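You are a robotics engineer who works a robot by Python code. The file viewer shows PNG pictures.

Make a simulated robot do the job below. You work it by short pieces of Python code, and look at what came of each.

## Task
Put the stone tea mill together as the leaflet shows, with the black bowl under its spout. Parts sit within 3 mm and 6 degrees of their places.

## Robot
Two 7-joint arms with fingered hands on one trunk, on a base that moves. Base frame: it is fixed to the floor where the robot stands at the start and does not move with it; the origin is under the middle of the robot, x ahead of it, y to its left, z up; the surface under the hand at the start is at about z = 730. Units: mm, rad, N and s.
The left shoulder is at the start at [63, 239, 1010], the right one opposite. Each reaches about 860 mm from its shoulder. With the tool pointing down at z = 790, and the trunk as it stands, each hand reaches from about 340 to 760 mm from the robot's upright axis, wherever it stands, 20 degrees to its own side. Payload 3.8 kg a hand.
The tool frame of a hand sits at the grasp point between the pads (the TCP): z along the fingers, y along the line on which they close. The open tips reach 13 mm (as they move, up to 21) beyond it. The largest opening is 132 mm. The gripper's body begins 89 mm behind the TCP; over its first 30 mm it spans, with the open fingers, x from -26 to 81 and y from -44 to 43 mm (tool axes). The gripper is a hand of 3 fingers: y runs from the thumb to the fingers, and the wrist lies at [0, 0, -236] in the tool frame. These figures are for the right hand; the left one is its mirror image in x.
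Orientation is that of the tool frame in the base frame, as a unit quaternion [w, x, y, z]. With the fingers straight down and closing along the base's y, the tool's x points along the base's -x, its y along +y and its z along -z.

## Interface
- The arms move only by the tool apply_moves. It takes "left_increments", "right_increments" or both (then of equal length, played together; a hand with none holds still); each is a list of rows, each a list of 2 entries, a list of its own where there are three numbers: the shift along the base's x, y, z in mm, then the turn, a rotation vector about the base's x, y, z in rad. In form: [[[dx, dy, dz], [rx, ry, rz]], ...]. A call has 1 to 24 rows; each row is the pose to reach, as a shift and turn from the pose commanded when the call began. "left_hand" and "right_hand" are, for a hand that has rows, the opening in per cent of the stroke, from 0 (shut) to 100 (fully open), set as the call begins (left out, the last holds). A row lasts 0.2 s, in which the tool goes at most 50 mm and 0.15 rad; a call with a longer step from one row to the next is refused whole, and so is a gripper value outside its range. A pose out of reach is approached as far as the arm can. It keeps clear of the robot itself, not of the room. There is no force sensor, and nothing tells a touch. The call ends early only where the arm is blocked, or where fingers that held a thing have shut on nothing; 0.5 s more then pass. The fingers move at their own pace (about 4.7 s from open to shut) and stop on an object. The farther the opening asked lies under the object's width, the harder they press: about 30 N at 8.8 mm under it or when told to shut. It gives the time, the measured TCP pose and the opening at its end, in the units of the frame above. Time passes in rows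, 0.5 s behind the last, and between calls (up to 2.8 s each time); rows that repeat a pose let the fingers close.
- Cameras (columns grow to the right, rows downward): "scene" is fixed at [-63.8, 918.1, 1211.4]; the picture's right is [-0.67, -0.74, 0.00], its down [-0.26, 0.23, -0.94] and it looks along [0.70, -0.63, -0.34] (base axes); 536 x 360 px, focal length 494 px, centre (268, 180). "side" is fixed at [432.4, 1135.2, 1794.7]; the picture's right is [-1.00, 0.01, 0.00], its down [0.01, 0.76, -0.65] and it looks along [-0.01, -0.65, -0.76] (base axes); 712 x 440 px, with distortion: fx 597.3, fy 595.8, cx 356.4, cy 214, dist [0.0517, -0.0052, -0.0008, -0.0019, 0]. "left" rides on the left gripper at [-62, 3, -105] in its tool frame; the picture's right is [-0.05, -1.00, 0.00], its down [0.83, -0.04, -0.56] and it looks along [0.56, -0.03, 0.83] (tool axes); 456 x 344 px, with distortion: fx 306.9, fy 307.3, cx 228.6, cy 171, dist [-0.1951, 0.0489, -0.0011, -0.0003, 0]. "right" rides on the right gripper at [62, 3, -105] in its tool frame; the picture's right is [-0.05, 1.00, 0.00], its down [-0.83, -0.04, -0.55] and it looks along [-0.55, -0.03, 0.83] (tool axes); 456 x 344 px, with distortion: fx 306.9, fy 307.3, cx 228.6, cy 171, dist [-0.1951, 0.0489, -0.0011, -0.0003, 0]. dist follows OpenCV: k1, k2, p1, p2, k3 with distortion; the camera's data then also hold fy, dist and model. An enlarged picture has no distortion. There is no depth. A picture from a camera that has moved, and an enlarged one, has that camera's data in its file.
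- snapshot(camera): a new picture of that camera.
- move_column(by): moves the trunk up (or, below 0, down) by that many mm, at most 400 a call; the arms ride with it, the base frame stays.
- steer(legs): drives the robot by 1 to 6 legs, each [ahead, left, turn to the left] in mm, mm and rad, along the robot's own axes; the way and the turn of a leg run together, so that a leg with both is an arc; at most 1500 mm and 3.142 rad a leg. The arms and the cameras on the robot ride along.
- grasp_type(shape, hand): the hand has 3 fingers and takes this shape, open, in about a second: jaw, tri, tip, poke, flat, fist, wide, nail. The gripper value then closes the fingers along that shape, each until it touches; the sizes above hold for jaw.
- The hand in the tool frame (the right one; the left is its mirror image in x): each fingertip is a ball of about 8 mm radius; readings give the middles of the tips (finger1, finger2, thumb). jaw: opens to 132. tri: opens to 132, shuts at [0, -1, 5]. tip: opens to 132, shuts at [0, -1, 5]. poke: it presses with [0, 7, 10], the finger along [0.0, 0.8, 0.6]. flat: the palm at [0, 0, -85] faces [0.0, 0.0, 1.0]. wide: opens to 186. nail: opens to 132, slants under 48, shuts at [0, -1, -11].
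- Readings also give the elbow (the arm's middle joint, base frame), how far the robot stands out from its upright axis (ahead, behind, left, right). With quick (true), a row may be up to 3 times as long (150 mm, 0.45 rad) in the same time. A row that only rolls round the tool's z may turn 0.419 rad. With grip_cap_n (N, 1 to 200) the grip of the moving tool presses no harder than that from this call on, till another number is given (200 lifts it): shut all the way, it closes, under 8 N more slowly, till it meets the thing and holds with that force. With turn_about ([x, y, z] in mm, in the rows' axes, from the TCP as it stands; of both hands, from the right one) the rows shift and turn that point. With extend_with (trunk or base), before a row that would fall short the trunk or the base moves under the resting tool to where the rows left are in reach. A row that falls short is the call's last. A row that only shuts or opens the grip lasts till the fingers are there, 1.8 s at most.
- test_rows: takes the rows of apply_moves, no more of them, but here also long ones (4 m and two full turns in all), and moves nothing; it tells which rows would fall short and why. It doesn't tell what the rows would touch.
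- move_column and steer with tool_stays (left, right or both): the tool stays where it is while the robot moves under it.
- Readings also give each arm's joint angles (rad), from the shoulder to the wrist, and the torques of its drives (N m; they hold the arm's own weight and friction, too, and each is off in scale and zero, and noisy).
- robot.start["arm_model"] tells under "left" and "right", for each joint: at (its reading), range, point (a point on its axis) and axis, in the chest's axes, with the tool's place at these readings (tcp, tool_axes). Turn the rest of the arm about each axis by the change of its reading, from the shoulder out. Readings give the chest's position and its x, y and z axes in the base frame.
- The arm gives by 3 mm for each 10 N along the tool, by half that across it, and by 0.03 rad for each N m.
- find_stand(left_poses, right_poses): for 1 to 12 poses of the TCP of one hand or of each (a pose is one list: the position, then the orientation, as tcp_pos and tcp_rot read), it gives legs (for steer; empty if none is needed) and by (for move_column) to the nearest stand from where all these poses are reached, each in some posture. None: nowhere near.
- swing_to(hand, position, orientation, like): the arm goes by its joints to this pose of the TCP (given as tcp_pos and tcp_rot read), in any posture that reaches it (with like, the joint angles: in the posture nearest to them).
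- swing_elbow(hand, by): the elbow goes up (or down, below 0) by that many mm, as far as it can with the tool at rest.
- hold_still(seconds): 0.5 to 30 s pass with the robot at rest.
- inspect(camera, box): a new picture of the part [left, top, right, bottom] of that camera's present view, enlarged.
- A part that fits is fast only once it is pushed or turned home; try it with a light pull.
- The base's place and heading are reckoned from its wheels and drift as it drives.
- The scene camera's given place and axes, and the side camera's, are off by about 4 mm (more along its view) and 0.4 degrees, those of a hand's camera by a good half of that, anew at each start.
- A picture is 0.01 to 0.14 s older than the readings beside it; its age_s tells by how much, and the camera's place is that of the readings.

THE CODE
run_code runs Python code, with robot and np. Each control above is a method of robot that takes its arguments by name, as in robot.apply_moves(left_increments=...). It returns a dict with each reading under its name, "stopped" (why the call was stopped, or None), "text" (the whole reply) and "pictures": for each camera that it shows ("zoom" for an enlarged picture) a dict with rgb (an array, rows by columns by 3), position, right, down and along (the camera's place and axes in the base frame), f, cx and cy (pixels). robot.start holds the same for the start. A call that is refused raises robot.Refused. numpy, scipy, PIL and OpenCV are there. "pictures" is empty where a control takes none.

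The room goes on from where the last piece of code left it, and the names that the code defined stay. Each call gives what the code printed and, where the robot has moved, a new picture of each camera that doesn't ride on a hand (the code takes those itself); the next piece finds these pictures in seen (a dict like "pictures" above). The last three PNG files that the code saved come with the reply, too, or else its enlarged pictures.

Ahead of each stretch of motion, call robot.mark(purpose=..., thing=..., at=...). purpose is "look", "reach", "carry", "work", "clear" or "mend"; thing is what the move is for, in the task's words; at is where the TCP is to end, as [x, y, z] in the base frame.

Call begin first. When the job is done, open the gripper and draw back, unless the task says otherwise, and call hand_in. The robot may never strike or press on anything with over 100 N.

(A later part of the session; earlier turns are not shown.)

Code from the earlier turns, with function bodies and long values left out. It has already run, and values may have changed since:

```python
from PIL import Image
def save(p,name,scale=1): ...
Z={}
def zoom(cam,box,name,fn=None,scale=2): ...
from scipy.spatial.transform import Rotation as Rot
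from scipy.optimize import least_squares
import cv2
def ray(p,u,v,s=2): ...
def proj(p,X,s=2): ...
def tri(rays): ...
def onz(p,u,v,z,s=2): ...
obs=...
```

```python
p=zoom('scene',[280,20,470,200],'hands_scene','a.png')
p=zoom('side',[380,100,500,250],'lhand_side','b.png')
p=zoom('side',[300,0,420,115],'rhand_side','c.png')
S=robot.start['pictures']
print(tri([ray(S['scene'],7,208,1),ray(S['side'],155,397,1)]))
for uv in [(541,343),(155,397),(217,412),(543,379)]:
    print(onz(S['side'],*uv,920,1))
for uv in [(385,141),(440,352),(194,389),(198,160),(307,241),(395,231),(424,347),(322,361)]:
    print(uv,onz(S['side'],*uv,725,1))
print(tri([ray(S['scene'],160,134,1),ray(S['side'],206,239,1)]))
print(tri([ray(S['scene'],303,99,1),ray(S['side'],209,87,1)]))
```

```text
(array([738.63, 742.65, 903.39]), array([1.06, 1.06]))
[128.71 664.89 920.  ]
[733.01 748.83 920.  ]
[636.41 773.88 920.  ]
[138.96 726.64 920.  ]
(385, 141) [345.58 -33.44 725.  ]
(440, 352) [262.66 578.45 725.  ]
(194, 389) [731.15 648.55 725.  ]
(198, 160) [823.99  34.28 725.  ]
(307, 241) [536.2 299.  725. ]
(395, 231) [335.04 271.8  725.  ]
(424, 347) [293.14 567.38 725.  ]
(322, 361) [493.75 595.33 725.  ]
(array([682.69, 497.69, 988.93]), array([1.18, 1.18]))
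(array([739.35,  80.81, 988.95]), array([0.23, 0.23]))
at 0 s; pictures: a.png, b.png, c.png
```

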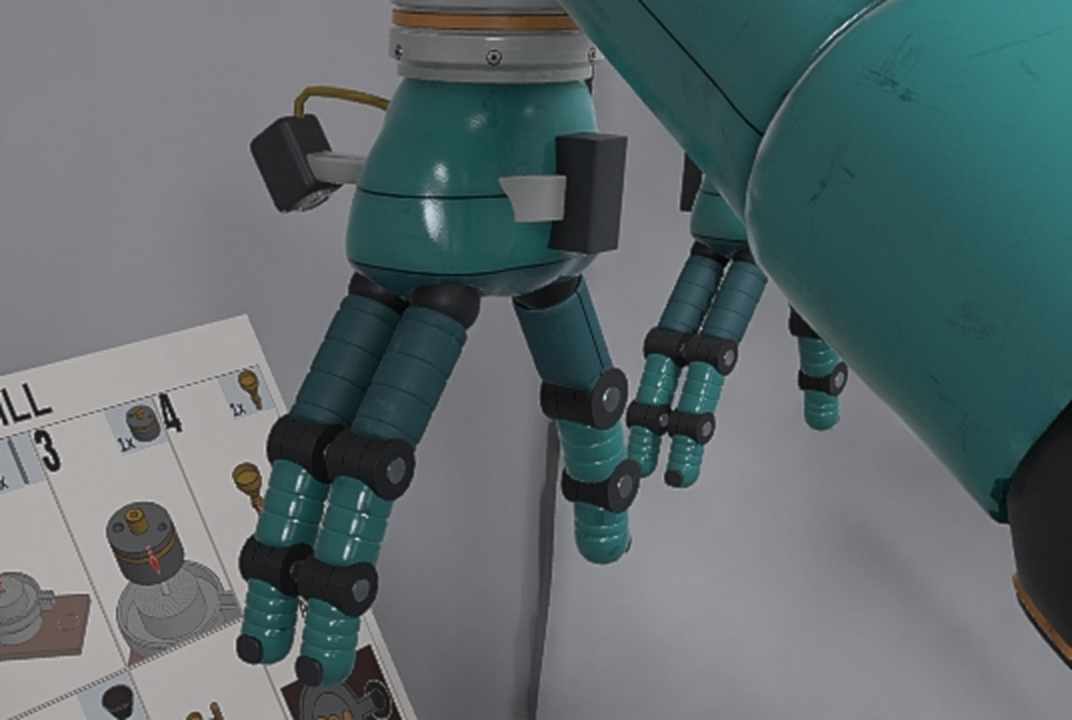

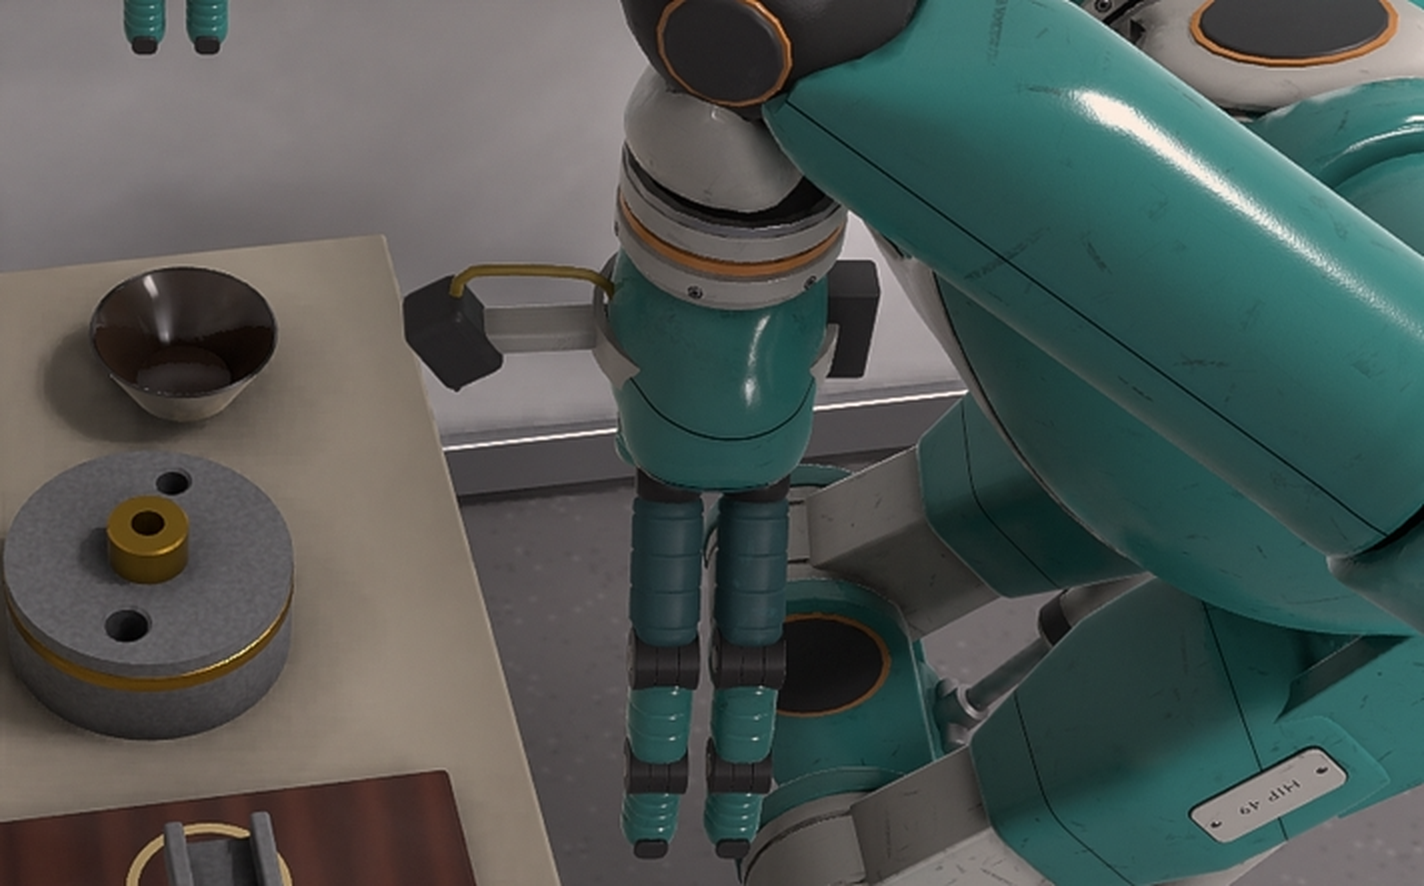

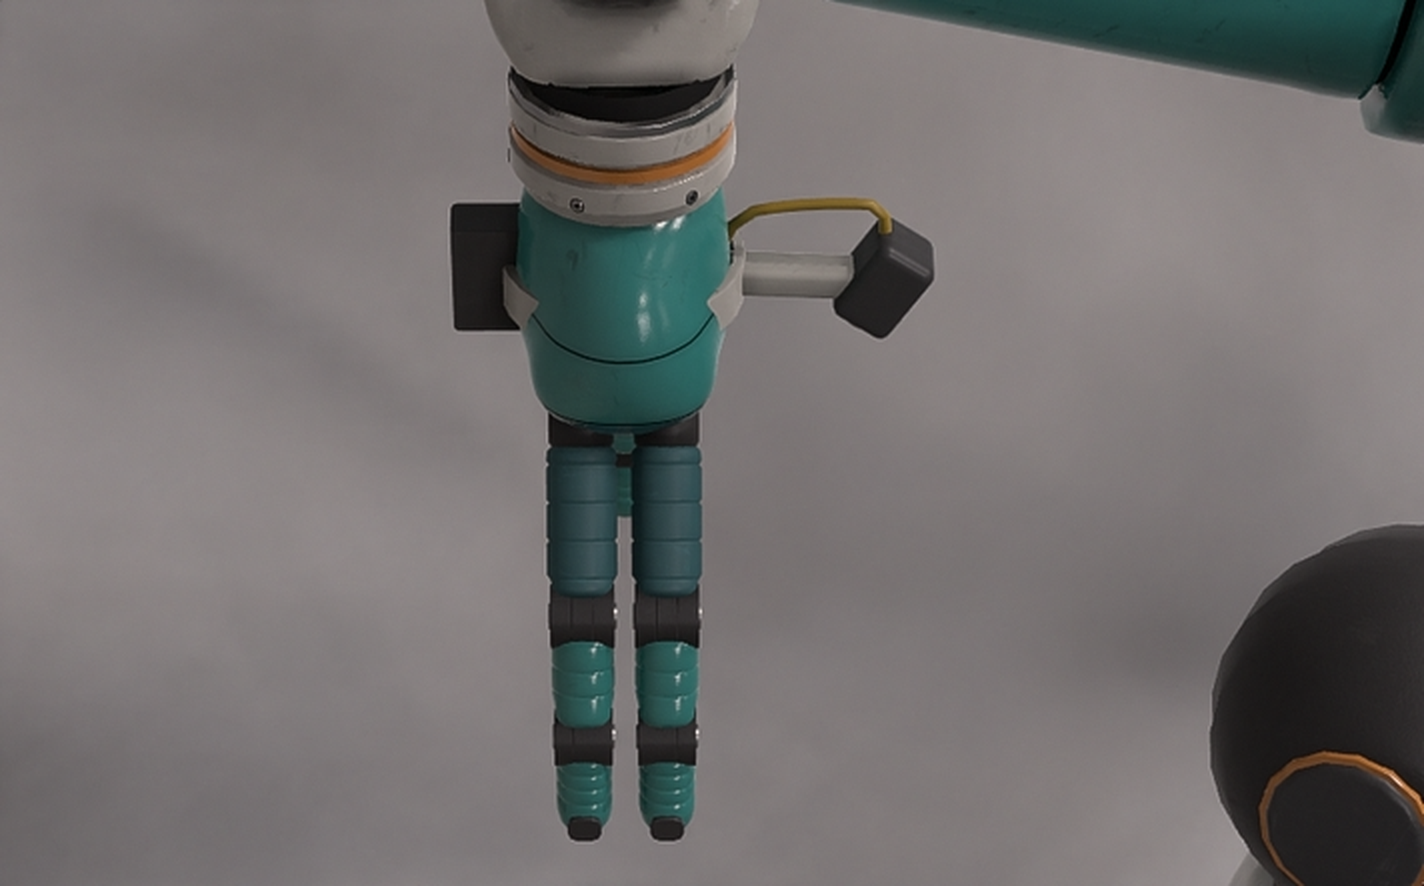

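```python
R0=Rot.from_quat([0,1,0,0])  # xyzw: tool down
def Rdown(yaw_deg): return Rot.from_euler('z',yaw_deg,degrees=True)*R0
def q_of(R):
    x,y,z,w=R.as_quat(); return [float(w),float(x),float(y),float(z)]
def R_of(q): return Rot.from_quat([q[1],q[2],q[3],q[0]])
def pose(p,yaw): return [float(a) for a in p]+q_of(Rdown(yaw))
for yaw in (26,60,90,150,206):
    L=[pose([665,602,815],yaw),pose([665,602,930],yaw),pose([407,480,930],yaw),pose([407,480,875],yaw),pose([570,556,785],yaw),pose([620,579,805],yaw),pose([413,438,960],yaw)]
    Rr=[pose([450,198,765],0),pose([407,480,945],20),pose([407,480,855],20),pose([434,59,760],90),pose([428,335,775],98)]
    r=robot.find_stand(left_poses=L,right_poses=Rr); print(yaw,r['text'])
for uv in [(448,311),(450,333),(507,328),(441,263),(443,285)]:
    print(uv,onz(S['side'],*uv,20,1))
print(onz(S['side'],467,266,350,1))
```

```text
26 legs: [[75.0, 300.0, 0.0]]
by: 0.0
60 legs: [[75.0, 300.0, 0.0]]
by: 0.0
90 legs: [[75.0, 300.0, 0.0]]
by: 0.0
150 legs: [[75.0, 300.0, 0.0]]
by: 0.0
206 legs: [[75.0, 300.0, 0.0]]
by: 0.0
(448, 311) [107.6   57.63  20.  ]
(450, 333) [110.36 142.35  20.  ]
(507, 328) [-82.42 124.79  20.  ]
(441, 263) [ 110.73 -145.11   20.  ]
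(443, 285) [113.51 -49.    20.  ]
[ 94.81 104.58 350.  ]
at 0 s; pictures: scene, side
```

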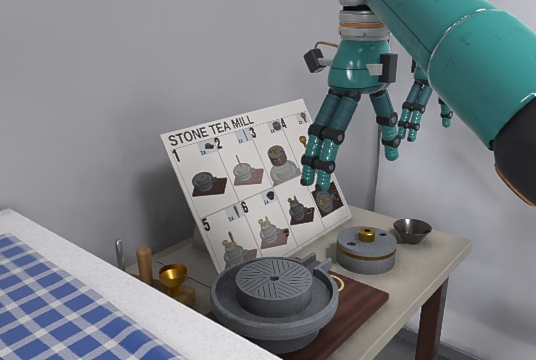

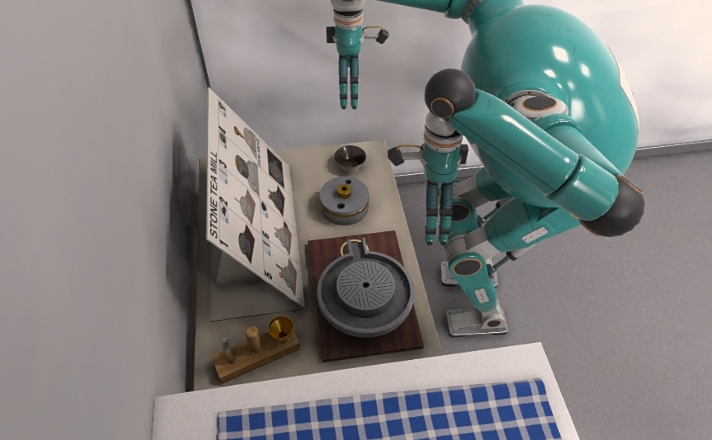

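```python
AM=robot.start['arm_model']
def chest_of(r): return np.array(r['chest position'],float), np.array(r['chest axes'],float).T
def rodr(a,t):
    K=np.array([[0,-a[2],a[1]],[a[2],0,-a[0]],[-a[1],a[0],0]])
    return np.eye(3)+np.sin(t)*K+(1-np.cos(t))*K@K
AMn={h:{k:np.array(v,float) for k,v in AM[h].items()} for h in AM}
for h in AMn: AMn[h]['axis']/=np.linalg.norm(AMn[h]['axis'],axis=1)[:,None]
def fk(h,q,ch):
    m=AMn[h]; R=np.eye(3); t=np.zeros(3); pts=[]
    for i in range(7):
        p=m['point'][i]; pts.append(R@p+t)
        Ri=rodr(m['axis'][i],q[i]-m['at'][i])
        t=t+R@(p-Ri@p); R=R@Ri
    tcp=R@m['tcp']+t; Rt=R@m['tool_axes'].T
    cp,cR=ch
    return cR@tcp+cp, cR@Rt, np.array(pts)@cR.T+cp
ch0=chest_of(robot.start)
print(fk('left',robot.start['left_joint angles'],ch0))
def ik(h,p,R,ch,q0,w=0.0):
    m=AMn[h]; lo,hi=m['range'].T
    def f(q):
        t,Rt,_=fk(h,q,ch)
        return np.r_[t-p,300*Rot.from_matrix(Rt@R.as_matrix().T).as_rotvec(),w*(q-q0)]
    s=least_squares(f,np.clip(q0,lo+1e-3,hi-1e-3),bounds=(lo,hi),max_nfev=60)
    return s.x,np.linalg.norm(s.fun[:6])
rng=np.random.default_rng(0)
def sols(h,p,R,ch,n=30):
    lo,hi=AMn[h]['range'].T; out=[]
    for i in range(n):
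        q,e=ik(h,np.array(p,float),R,ch,rng.uniform(lo,hi))
        if e<0.5: out.append((np.min(np.minimum(q-lo,hi-q)),q,fk(h,q,ch)[2][3]))
    out.sort(key=lambda a:-a[0]); return out
ch=(ch0[0]+[75,300,0],ch0[1])
for nm,p in (('pin',[665,602,815]),('pinup',[665,602,930]),('hole_up',[407,480,930]),('hole',[407,480,875]),('handle',[413,438,960])):
    print(nm)
    for m,q,e in sols('left',p,Rdown(60),ch)[:6]: print('  ',round(m,2),q,e)
```

```text
(array([ 293.41,  453.44, 1025.93]), array([[-1.,  0.,  0.],
       [ 0.,  1., -0.],
       [-0., -0., -1.]]), array([[  72.56,  173.6 ,  991.14],
       [  63.09,  238.99, 1011.08],
       [  50.35,  330.67, 1039.02],
       [  44.88,  543.04, 1120.91],
       [ 127.5 ,  531.93, 1175.5 ],
       [ 292.82,  453.71, 1262.3 ],
       [ 292.94,  453.66, 1207.24]]))
pin
   0.48 [ 2.49  1.29 -2.06  1.5  -1.13  1.27  0.03] [ 405.85  730.64 1127.29]
   0.31 [ 2.27 -0.09  1.72  1.5   1.57  1.69 -1.45] [ 464.89  382.76 1015.03]
   0.31 [ 2.27 -0.09  1.71  1.5   1.58  1.7  -1.45] [ 465.02  382.97 1013.1 ]
   0.28 [ 2.62  1.23 -2.28  1.49 -1.01  1.18 -0.02] [ 406.35  714.32 1151.14]
   0.27 [ 1.78  1.26 -0.95  1.5  -1.59  1.73  0.13] [ 413.42  756.59 1003.62]
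   0.24 [ 2.2  -0.1   1.62  1.5  -1.5  -1.77  1.69] [466.18 385.81 994.8 ]
pinup
   0.39 [ 2.52  1.31 -1.77  1.38 -1.17  1.62  0.02] [ 397.27  732.73 1139.91]
   0.36 [ 2.48  1.32 -1.7   1.38 -1.2   1.64  0.03] [ 398.96  734.74 1133.59]
   0.21 [ 2.75  1.25 -2.16  1.37 -0.99  1.47 -0.06] [ 387.87  713.82 1179.22]
   0.2 [ 2.22  1.31 -1.29  1.38 -1.36  1.8   0.08] [ 411.27  741.7  1091.72]
   0.2 [ 2.48  0.01  1.7   1.38 -1.75 -1.81  1.73] [ 461.12  396.85 1090.13]
   0.16 [ 2.45  0.    1.65  1.38  1.42  1.85 -1.42] [ 463.82  397.77 1081.23]
hole_up
   0.25 [-0.24  2.31  1.37  2.25 -0.92  1.51  0.79] [ 307.16  761.94 1167.33]
   0.24 [-0.1   2.33  1.22  2.26 -0.89  1.46  0.75] [ 297.65  758.04 1180.45]
   0.13 [ 2.02  1.35 -0.73  2.38 -1.01  1.85  1.1 ] [ 397.56  762.95 1069.94]
   0.12 [ 2.37  1.48 -1.16  2.4   2.15 -1.66 -2.16] [ 362.51  772.85 1124.61]
   0.11 [ 2.74  1.51 -1.6   2.4   2.17 -1.52 -2.25] [ 335.29  770.42 1165.56]
   0.11 [ 2.72  1.51 -1.58  2.4  -0.97  1.53  0.89] [ 336.93  770.75 1163.22]
hole
   0.17 [-0.37  2.32  1.34  2.35  2.07 -1.39 -2.3 ] [ 319.95  763.27 1152.19]
   0.16 [-0.24  2.33  1.2   2.35 -1.04  1.34  0.81] [ 312.96  758.64 1165.91]
   0.14 [ 0.11  2.43  0.81  2.36  2.22 -1.18 -2.44] [ 288.22  736.6  1209.03]
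   0.07 [ 0.23  2.49  0.68  2.37 -0.86  1.1   0.63] [ 276.01  722.33 1227.92]
   0.04 [ 1.88  1.35 -0.77  2.47 -1.17  1.77  1.1 ] [ 395.72  770.72 1042.04]
   0.04 [ 0.28  2.53  0.62  2.37 -0.82  1.07  0.6 ] [ 269.7   714.12 1237.07]
handle
   0.23 [ 2.47  1.31 -1.17  2.28  2.2  -1.68 -2.08] [ 394.2   732.24 1145.87]
   0.17 [ 2.23  1.22 -0.87  2.27  2.16 -1.84 -1.97] [ 423.63  721.92 1102.8 ]
   0.11 [-0.35  2.46  1.57  2.13 -0.9   1.58  0.87] [ 339.    726.99 1174.85]
   0.1 [-0.14  2.47  1.34  2.13 -0.83  1.49  0.8 ] [ 318.89  721.89 1199.08]
   0.09 [-0.59  2.47  1.84  2.13 -0.97  1.69  0.95] [ 360.84  728.09 1145.59]
   0.09 [ 2.88  1.35 -1.67  2.29 -0.88  1.49  0.91] [ 350.71  730.46 1202.94]
at 0 s; pictures: none, as the robot has not moved
```

```python
st=robot.start
def rows_rel(p0,Rs,wps):
    return [[[float(a) for a in (np.array(p)-p0)],[float(a) for a in (R*Rs.inv()).as_rotvec()]] for p,R in wps]
Lw=[([600,600,930],70),([665,602,870],70),([665,602,815],70),([665,602,880],70),([560,560,950],70),([407,480,940],70),([407,480,875],70),([407,480,940],70),([570,556,880],70),([570,556,785],70),([570,556,850],70),([402,516,960],70),([402,516,900],70),([402,516,960],70),([620,579,870],70),([620,579,805],70),([620,579,880],70),([500,480,980],70),([413,438,980],70),([413,438,920],70),([413,438,990],70)]
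Rw=[([450,198,850],0),([450,198,755],0),([450,198,900],0),([407,480,945],20),([407,480,845],20),([407,480,945],20),([434,59,850],98),([434,59,755],98),([434,59,790],98),([434,280,790],98),([428,335,775],98),([428,300,900],98)]
for b in ([75,300],[40,290],[40,250],[60,220],[20,300]):
    off=np.array(b+[0])
    r=robot.test_rows(left_increments=rows_rel(np.array(st['left_tcp_pos'])+off,R0,[(p,Rdown(y)) for p,y in Lw]))
    print(b,'L',r['text'])
    r=robot.test_rows(right_increments=rows_rel(np.array(st['right_tcp_pos'])+off,R0,[(p,Rdown(y)) for p,y in Rw]))
    print(b,'R',r['text'])
print(r.keys())
```

```text
[75, 300] L every row is in reach
left fingertips at the last pose, as now bent (base frame): [[273.0, 174.0, 985.0], [265.0, 152.0, 985.0], [409.0, 112.0, 986.0]]
[75, 300] R every row is in reach
right fingertips at the last pose, as now bent (base frame): [[281.0, -22.0, 896.0], [278.0, 1.0, 896.0], [427.0, 10.0, 897.0]]
[40, 290] L left hand would fall short: row 2, 3, 4 (row 2: joint 2 at its end (1 is at the shoulder); short by 37.0 mm and 0.0 rad; another posture of the arm reaches the last pose; with extend_with the robot looks for a place from which the rows are in reach)
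left fingertips at the last pose, as now bent (base frame): [[308.0, 184.0, 985.0], [300.0, 162.0, 985.0], [444.0, 122.0, 986.0]]
[40, 290] R every row is in reach
right fingertips at the last pose, as now bent (base frame): [[316.0, -12.0, 896.0], [313.0, 11.0, 896.0], [462.0, 20.0, 897.0]]
[40, 250] L left hand would fall short: row 2, 3, 4 (row 2: joint 2 at its end (1 is at the shoulder); short by 19.0 mm and 0.0 rad; another posture of the arm reaches the last pose; with extend_with the robot looks for a place from which the rows are in reach)
left fingertips at the last pose, as now bent (base frame): [[308.0, 224.0, 985.0], [300.0, 202.0, 985.0], [444.0, 162.0, 986.0]]
[40, 250] R every row is in reach
right fingertips at the last pose, as now bent (base frame): [[316.0, 28.0, 896.0], [313.0, 51.0, 896.0], [462.0, 60.0, 897.0]]
[60, 220] L every row is in reach
left fingertips at the last pose, as now bent (base frame): [[288.0, 254.0, 985.0], [280.0, 232.0, 985.0], [424.0, 192.0, 986.0]]
[60, 220] R every row is in reach
right fingertips at the last pose, as now bent (base frame): [[296.0, 58.0, 896.0], [293.0, 81.0, 896.0], [442.0, 90.0, 897.0]]
[20, 300] L left hand would fall short: row 2, 3, 4, 5, 15, 16, 17 (row 2: joint 2 at its end (1 is at the shoulder); short by 74.0 mm and 0.0 rad; another posture of the arm reaches the last pose; with extend_with the robot looks for a place from which the rows are in reach)
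left fingertips at the last pose, as now bent (base frame): [[328.0, 174.0, 985.0], [320.0, 152.0, 985.0], [464.0, 112.0, 986.0]]
[20, 300] R every row is in reach
right fingertips at the last pose, as now bent (base frame): [[336.0, -22.0, 896.0], [333.0, 1.0, 896.0], [482.0, 10.0, 897.0]]
dict_keys(['stopped', 'text', 'every row is in reach', 'right fingertips at the last pose, as now bent (base frame)', 'pictures'])
at 0 s; pictures: scene, side
```

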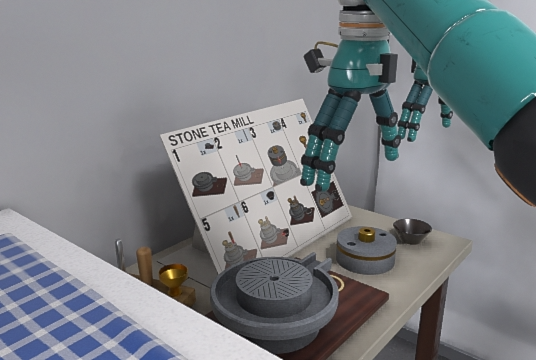

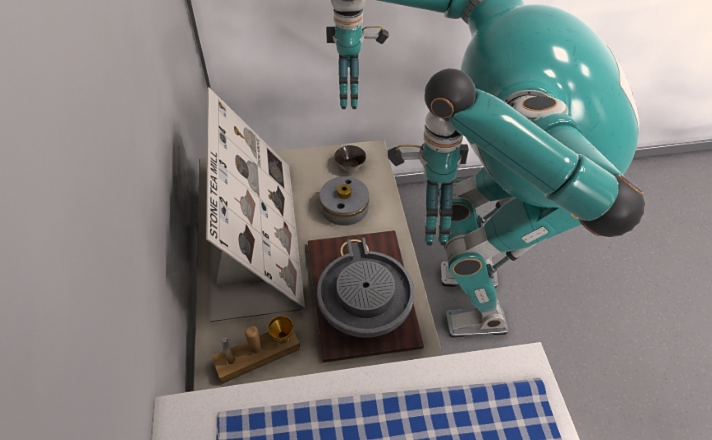

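```python
for b in ([80,250],[65,265],[65,235],[95,265],[95,235]):
    off=np.array(b+[0])
    r=robot.test_rows(left_increments=rows_rel(np.array(st['left_tcp_pos'])+off,R0,[(p,Rdown(y)) for p,y in Lw]))
    print(b,'L',r['text'].split('\n')[0])
    r=robot.test_rows(right_increments=rows_rel(np.array(st['right_tcp_pos'])+off,R0,[(p,Rdown(y)) for p,y in Rw]))
    print(b,'R',r['text'].split('\n')[0])
def width(n,u0,u1,v,X,s=2):
    o,d0=ray(Z[n],u0,v,s);_,d1=ray(Z[n],u1,v,s)
    a=[np.cross(d,[0,0,1]) for d in (d0,d1)]
    return abs(sum(sg*np.dot(np.array(X)-o,k/np.linalg.norm(k)) for sg,k in zip((1,-1),a)))
print('pin',width('rack_scene',173,240,110,[665,602,820]),width('rack_side',311,379,385,[665,602,820]))
print('handle',width('rack_scene',368,504,205,[620,579,810]),width('rack_scene',402,516,450,[620,579,810]))
print('funnel',width('rack_scene',568,836,390,[570,556,785]),'neck',width('rack_scene',665,763,540,[570,556,785]),'collar',width('rack_scene',650,781,562,[570,556,785]))
print('base',width('base_scene',247,750,255,[407,480,818]),width('base_scene',470,526,253,[407,480,818]),width('base_scene',464,533,250,[407,480,818]),width('base_scene',78,921,370,[407,480,818]))
print('stone',width('stone_side',421,892,545,[450,198,772]),'hub',width('stone_side',589,724,495,[450,198,772]),'bore',width('stone_side',628,684,488,[450,198,772]))
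print('big',width('stone_side',586,656,655,[458,234,772]),width('stone_side',585,663,655,[458,234,772]),'small',width('stone_side',669,722,422,[440,159,772]),width('stone_side',668,728,422,[440,159,772]))
print('bowl',width('stone_side',560,868,175,[434,59,760]))
def zat(n,u,v,xy,s=2):
    o,d=ray(Z[n],u,v,s); t=np.dot(np.array(xy)-o[:2],d[:2])/np.dot(d[:2],d[:2]); return o+t*d
print('rack top at pin',zat('rack_side',410,575,[665.2,601.8]))
print('collar',zat('rack_scene',715,560,[570.4,555.7]))
print('rack corners',[onz(Z['rack_side'],u,v,722) for u,v in [(320,818),(1128,461)]],[onz(Z['rack_side'],u,v,746) for u,v in [(300,755),(1116,398),(215,530)]])
```

```text
[80, 250] L every row is in reach
[80, 250] R every row is in reach
[65, 265] L every row is in reach
[65, 265] R every row is in reach
[65, 235] L every row is in reach
[65, 235] R every row is in reach
[95, 265] L every row is in reach
[95, 265] R right hand would fall short: row 8 (row 8: joint 4, 6 at its end (1 is at the shoulder); short by 43.0 mm and 0.0 rad; another posture of the arm reaches the last pose; with extend_with the robot looks for a place from which the rows are in reach)
[95, 235] L every row is in reach
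[95, 235] R every row is in reach
pin 11.987884436190498 10.834800042285558
handle 24.320289529921858 20.82967324339762
funnel 47.9885208368714 neck 17.79350986167819 collar 23.8306574043255
base 114.43096027562387 12.786829717662696 15.748930502284457 193.07982667207358
stone 113.69678496709935 hub 32.326962398641015 bore 13.393071489087271
big 16.628699812477212 18.53012173511285 small 13.04098858154851 14.763665667110036
bowl 79.73408564484836
rack top at pin [665.72 602.03 745.7 ]
collar [570.11 555.2  748.72]
rack corners [array([681.34, 638.19, 722.  ]), array([537.47, 567.71, 722.  ])] [array([680.99, 637.26, 746.  ]), array([538.03, 567.37, 746.  ]), array([702.74, 592.78, 746.  ])]
at 0 s; pictures: scene, side
```

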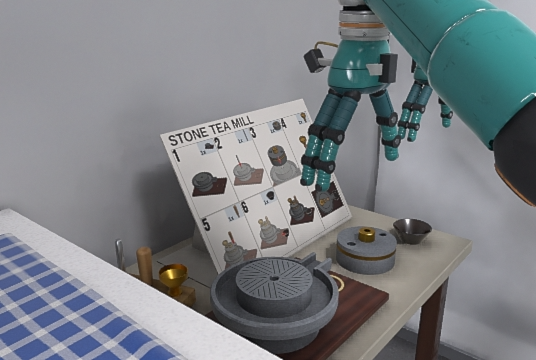

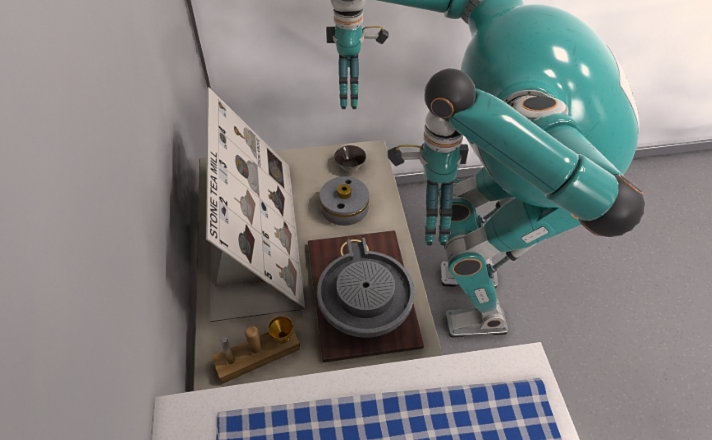

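```python
def zoom_at(cam,X,name,fn=None,k=6,scale=2,ref=None):
    ref=ref or (S[cam] if cam in S else robot.snapshot(camera=cam)['pictures'][cam])
    u,v=proj(ref,np.array(X,float),1)[0]; H,W=ref['rgb'].shape[:2]
    w,h=W/k/2,H/k/2
    u=min(max(u,w),W-w); v=min(max(v,h),H-h)
    return zoom(cam,[int(round(u-w)),int(round(v-h)),int(round(u+w)),int(round(v+h))],name,fn,scale)
for c in ('scene','side'):
    zoom_at(c,[407,480,818],'hole0_'+c); zoom_at(c,[428,335,750],'ring0_'+c); zoom_at(c,[665,602,790],'pin0_'+c)
    zoom_at(c,[450,196,765],'stone0_'+c)
zoom('left',[60,0,400,80],'left0')
robot.mark(purpose='reach',thing='steel pin of the tea mill',at=[368,699,1026])
r=robot.steer(legs=[[75,245,0]]); print(r['text']); last=r
for c,n in (('left','a.png'),('right','b.png')):
    p=robot.snapshot(camera=c)['pictures'][c]; Z[c+'1']=p; save(p,n,2)
```

```text
time_s: 3.0
left_tcp_pos: [364.2, 696.4, 1025.4]
left_tcp_rot: [0.002, 0.001, 1.0, 0.0]
left_gripper_width: 132.0
left_shape: jaw
left_fingertips: [[-11.7, 74.2, 5.0], [12.5, 73.9, 5.3], [0.0, -75.0, 4.4]]
left_joint angles: [-1.161, 1.576, 2.3, 1.929, -1.026, 2.011, -1.129]
left_joint torques: [0.85, -2.53, 6.13, -1.97, -0.11, 0.0, 0.03]
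left_elbow: [115.8, 784.2, 1120.3]
right_tcp_pos: [509.7, 282.1, 973.7]
right_tcp_rot: [0.001, 0.0, 1.0, 0.001]
right_gripper_width: 131.8
right_shape: jaw
right_fingertips: [[11.8, 73.8, 5.0], [-12.6, 74.2, 5.4], [-0.6, -74.7, 3.8]]
right_joint angles: [2.276, 0.565, -0.904, 1.592, 1.772, -2.011, 0.04]
right_joint torques: [11.77, 2.68, 5.4, -1.57, 0.02, -0.09, -0.04]
right_elbow: [490.8, 16.7, 1075.5]
trunk travel left (down, up): [-299.0, 182.0]
robot x, y, heading: [72.0, 241.5, -0.001]
stands out: [499.0, 289.0, 617.0, 306.0]
chest position: [126.8, 243.8, 1000.5]
chest axes: [[0.8429, -0.0006, -0.538], [0.0005, 1.0, -0.0002], [0.538, -0.0001, 0.8429]]
at 3 s; pictures: scene, side, a.png, b.png
```

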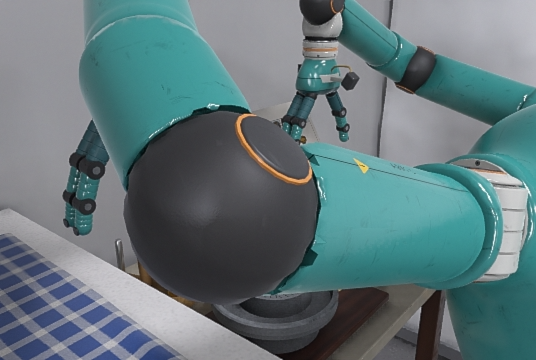

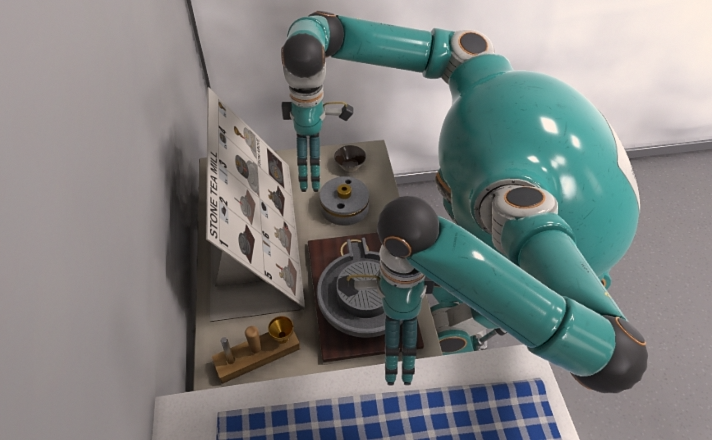

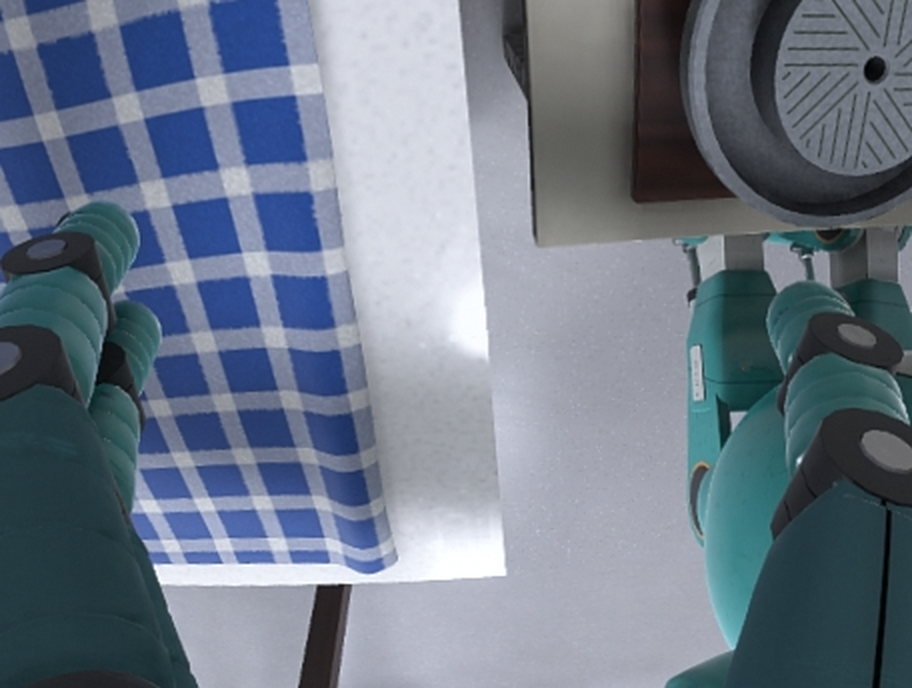

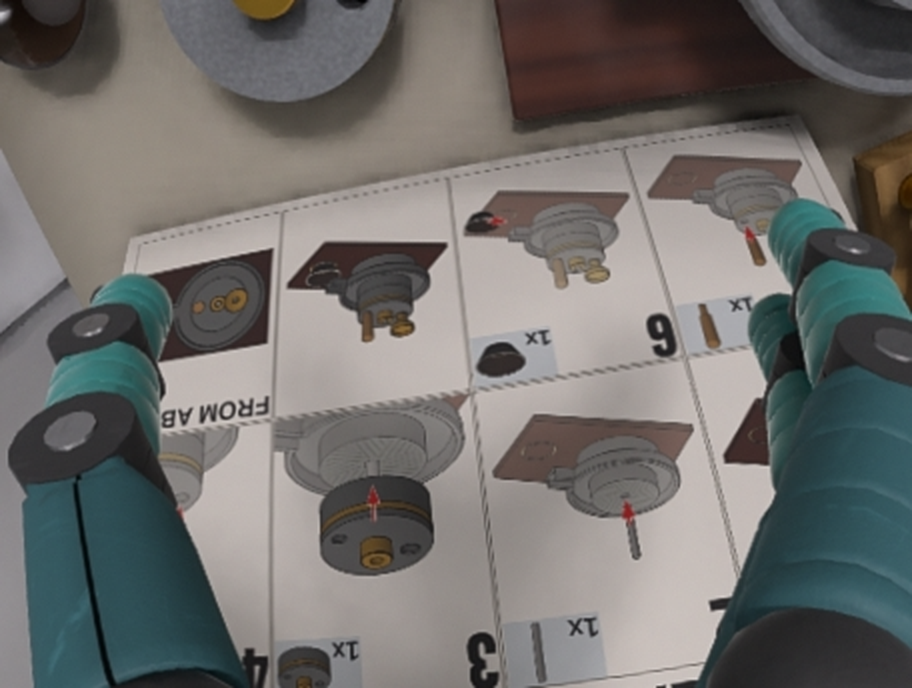

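```python
def flip(p,fn): Image.fromarray(p['rgb'][::-1,::-1].astype(np.uint8)).resize((912,688),Image.LANCZOS).save(fn)
flip(zoom('right',[235,195,365,344],'leaf2'),'a.png')
flip(zoom('right',[300,60,420,185],'leaf5'),'b.png')
zoom('left',[380,5,456,63],'hole1_left','c.png')
POSE={'hole1_left':last}
```

```text
at 3 s; pictures: a.png, b.png, c.png
```

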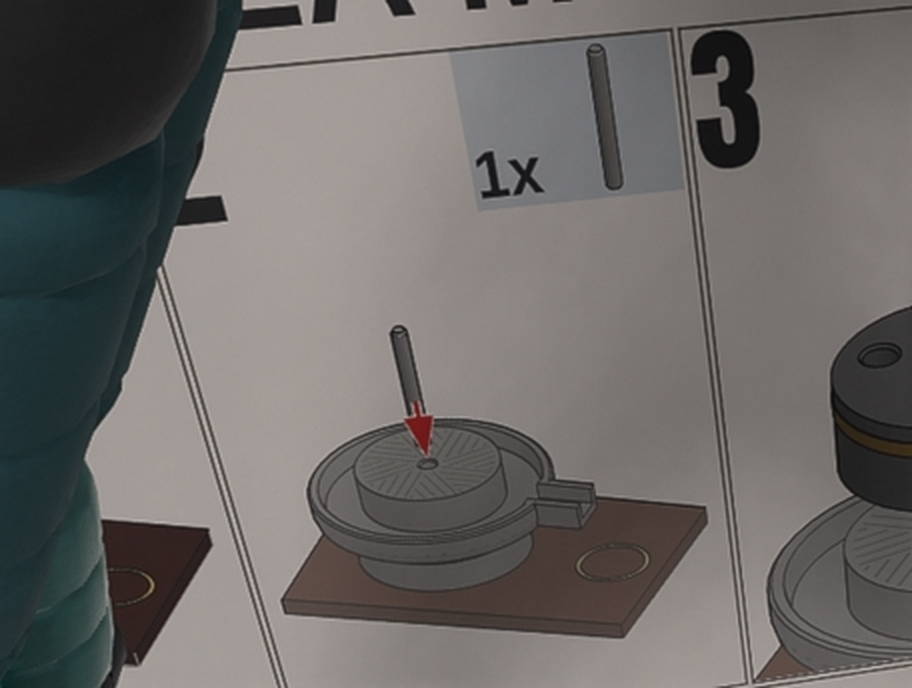

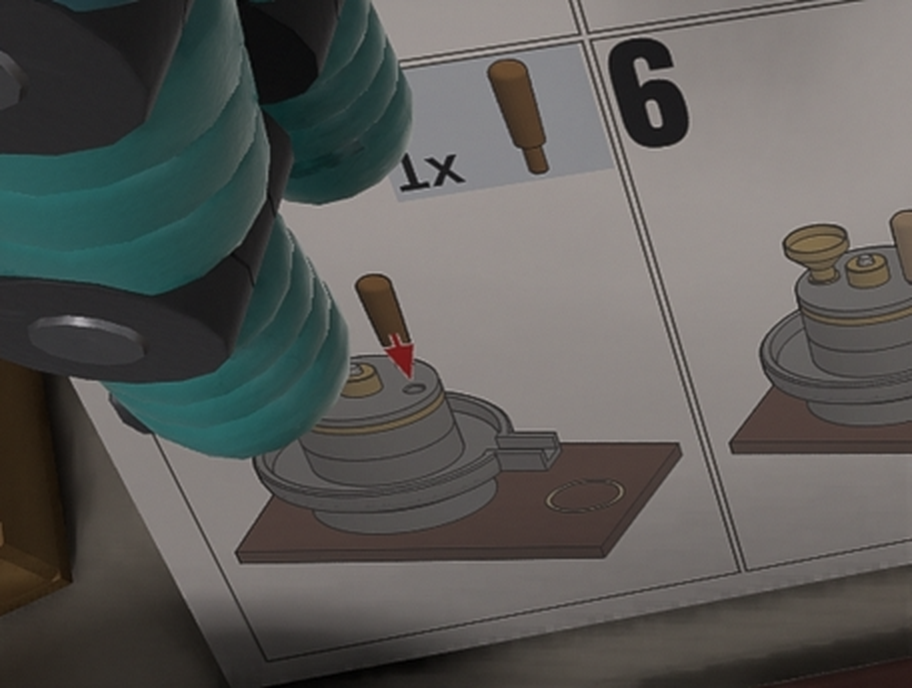

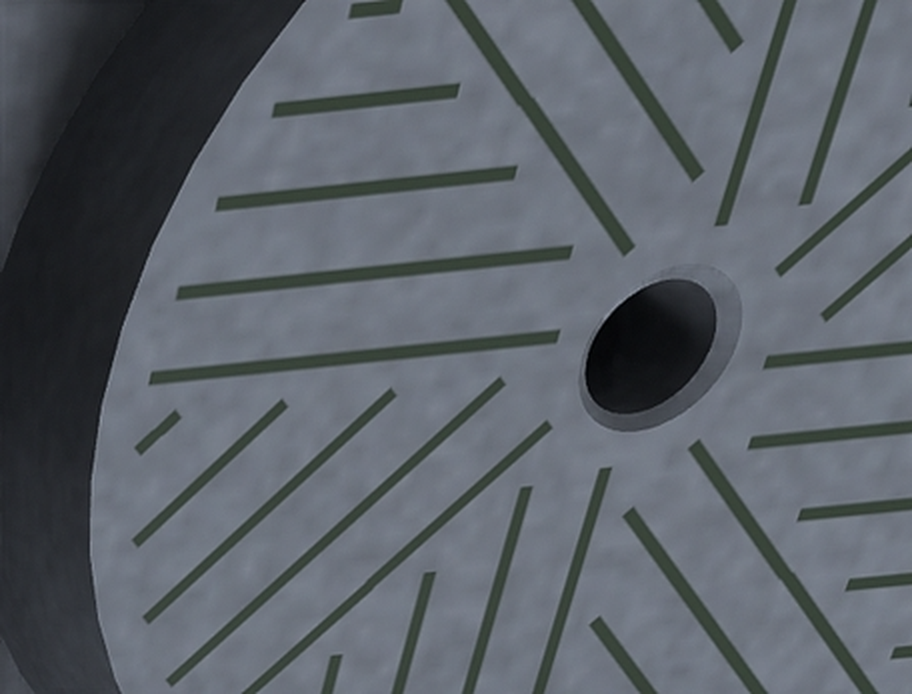

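```python
from scipy.interpolate import CubicSpline, PchipInterpolator
cmd={h:[np.array(last[h+'_tcp_pos'],float),R0] for h in ('left','right')}
def path(h,wps,n,ease=True):
    p0,Rs=cmd[h]
    P=np.array([np.r_[0,0,0,0,0,0]]+[np.r_[np.array(p,float)-p0,((R if R is not None else Rs)*Rs.inv()).as_rotvec()] for p,R in wps])
    d=np.maximum(np.linalg.norm(np.diff(P[:,:3],axis=0),axis=1),250*np.linalg.norm(np.diff(P[:,3:],axis=0),axis=1))+1e-6
    s=np.r_[0,np.cumsum(d)]/d.sum()
    f=PchipInterpolator(s,P,axis=0)
    if ease and n>=4:
        k=np.arange(n)+0.5; a=max(1.5,n*0.2); v=np.minimum(1,np.minimum(k/a,(n-k)/a)); t=np.cumsum(v)/v.sum()
    else: t=np.arange(1,n+1)/n
    return f(np.clip(t,0,1))
def torows(A): return [[[float(x) for x in a[:3]],[float(x) for x in a[3:]]] for a in A]
def brief(r,h):
    R=R_of(r[h+'_tcp_rot'])
    print(h,'t',r['time_s'],'stopped',r['stopped'],'pos',r[h+'_tcp_pos'],'cmd',cmd[h][0],'roterr(mrad)',1000*(R*cmd[h][1].inv()).as_rotvec(),'w',r[h+'_gripper_width'])
    print('   tips',np.array(r[h+'_fingertips']).tolist(),'q',r[h+'_joint angles'],'tq',r[h+'_joint torques'],'elbow',r[h+'_elbow'],'chest',r['chest position'])
def run(rows,test=False,**kw):
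    global last
    args={h+'_increments':torows(A) for h,A in rows.items()}
    if test:
        r=robot.test_rows(**args); print(r['text'].split('\n')[0]); return 'every row is in reach' in r['text']
    r=robot.apply_moves(**args,**kw); last=r
    for h,A in rows.items():
        cmd[h]=[cmd[h][0]+A[-1][:3],Rot.from_rotvec(A[-1][3:])*cmd[h][1]]
        brief(r,h)
    extra=[l for l in r['text'].split('\n') if not l.startswith(('left_','right_','time_s','trunk travel','robot x','stands','chest'))]
    if extra: print(extra)
    return r
def go(h,wps,n,hand=None,**kw):
    A=path(h,wps,n)
    if hand is not None: kw[h+'_hand']=hand
    return run({h:A},**kw)
print(onz(Z['hole1_left'],661,347,818), tri([ray(Z['hole1_left'],661,347),ray(Z['base_scene'],498,250)]))
A=path('left',[([540,625,985],Rdown(50)),([640,603,925],Rdown(70)),([660,600,872],Rdown(70))],18)
print(A+np.r_[cmd['left'][0],0,0,0])
if run({'left':A},test=True):
    robot.mark(purpose='reach',thing='steel pin',at=[665,602,812])
    run({'left':A},left_hand=27)
    p=robot.snapshot(camera='left')['pictures']['left']; Z['left2']=p; POSE['left2']=last; save(p,'a.png',2)
    zoom_at('side',[662,601,845],'pin2_side','b.png'); zoom_at('scene',[662,601,845],'pin2_scene','c.png')
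```

```text
[403.9  476.99 818.  ] (array([404.51, 480.76, 821.2 ]), array([1.25, 1.25]))
[[ 367.16  694.82 1025.38    0.      0.      0.02]
 [ 376.07  690.15 1025.12    0.      0.      0.07]
 [ 390.98  682.59 1024.03    0.      0.      0.16]
 [ 412.    672.5  1021.24    0.      0.      0.27]
 [ 433.78  662.74 1017.03    0.      0.      0.39]
 [ 455.72  653.61 1011.69    0.      0.      0.5 ]
 [ 477.81  645.12 1005.43    0.      0.      0.6 ]
 [ 500.03  637.3   998.47    0.      0.      0.7 ]
 [ 522.38  630.14  991.03    0.      0.      0.8 ]
 [ 544.95  623.64  983.26    0.      0.      0.89]
 [ 570.06  617.37  973.23    0.      0.      1.  ]
 [ 596.17  611.52  960.34    0.      0.      1.1 ]
 [ 619.96  606.66  944.99    0.      0.      1.18]
 [ 638.1   603.32  927.58    0.      0.      1.22]
 [ 649.85  601.37  906.65    0.      0.      1.22]
 [ 656.31  600.38  888.02    0.      0.      1.22]
 [ 659.22  600.05  876.05    0.      0.      1.22]
 [ 660.    600.    872.      0.      0.      1.22]]
left hand would fall short: row 5, 6, 7 (row 5: joint 1, 6 at its end (1 is at the shoulder); short by 25.0 mm and 0.122 rad; another posture of the arm reaches the last pose; with extend_with the robot looks for a place from which the rows are in reach)
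at 3 s; pictures: scene, side
```

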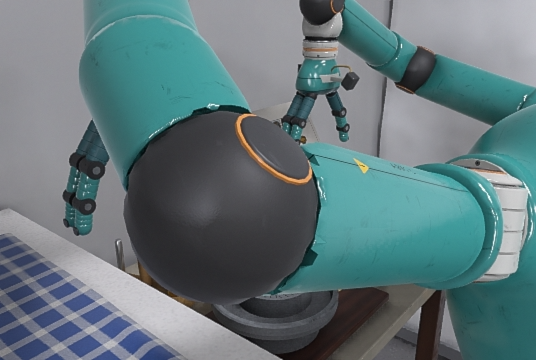

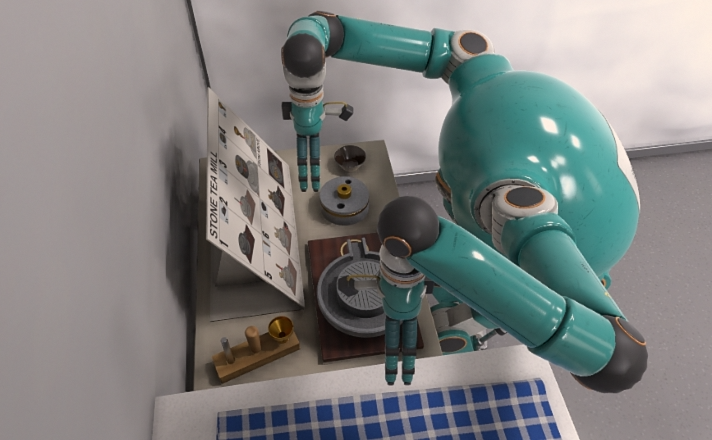

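```python
A=path('left',[([460,645,980],Rdown(28)),([600,605,922],Rdown(65)),([660,600,872],Rdown(70))],18)
if run({'left':A},test=True):
    robot.mark(purpose='reach',thing='steel pin',at=[665,602,812])
    run({'left':A},left_hand=27)
    p=robot.snapshot(camera='left')['pictures']['left']; Z['left2']=p; POSE['left2']=last; save(p,'a.png',2)
    zoom_at('side',[662,601,845],'pin2_side','b.png'); zoom_at('scene',[662,601,845],'pin2_scene','c.png')
```

```text
every row is in reach
left t 7.0 stopped None pos [663.0, 598.5, 870.5] cmd [660. 600. 872.] roterr(mrad) [ 6.72 -2.62 -3.56] w 34.0
   tips [[-11.9, 25.7, 5.7], [11.6, 26.2, 5.9], [0.6, -27.0, 5.1]] q [-0.857, 2.468, 1.527, 1.178, -1.29, 1.599, 0.031] tq [15.09, -2.49, 6.65, -0.92, -0.29, -0.08, 0.05] elbow [376.9, 681.1, 1091.0] chest [126.7, 243.7, 1000.9]
["left joints allow a turn about the tool's z of: [2.967, -2.967]"]
at 7 s; pictures: scene, side, a.png, b.png, c.png
```

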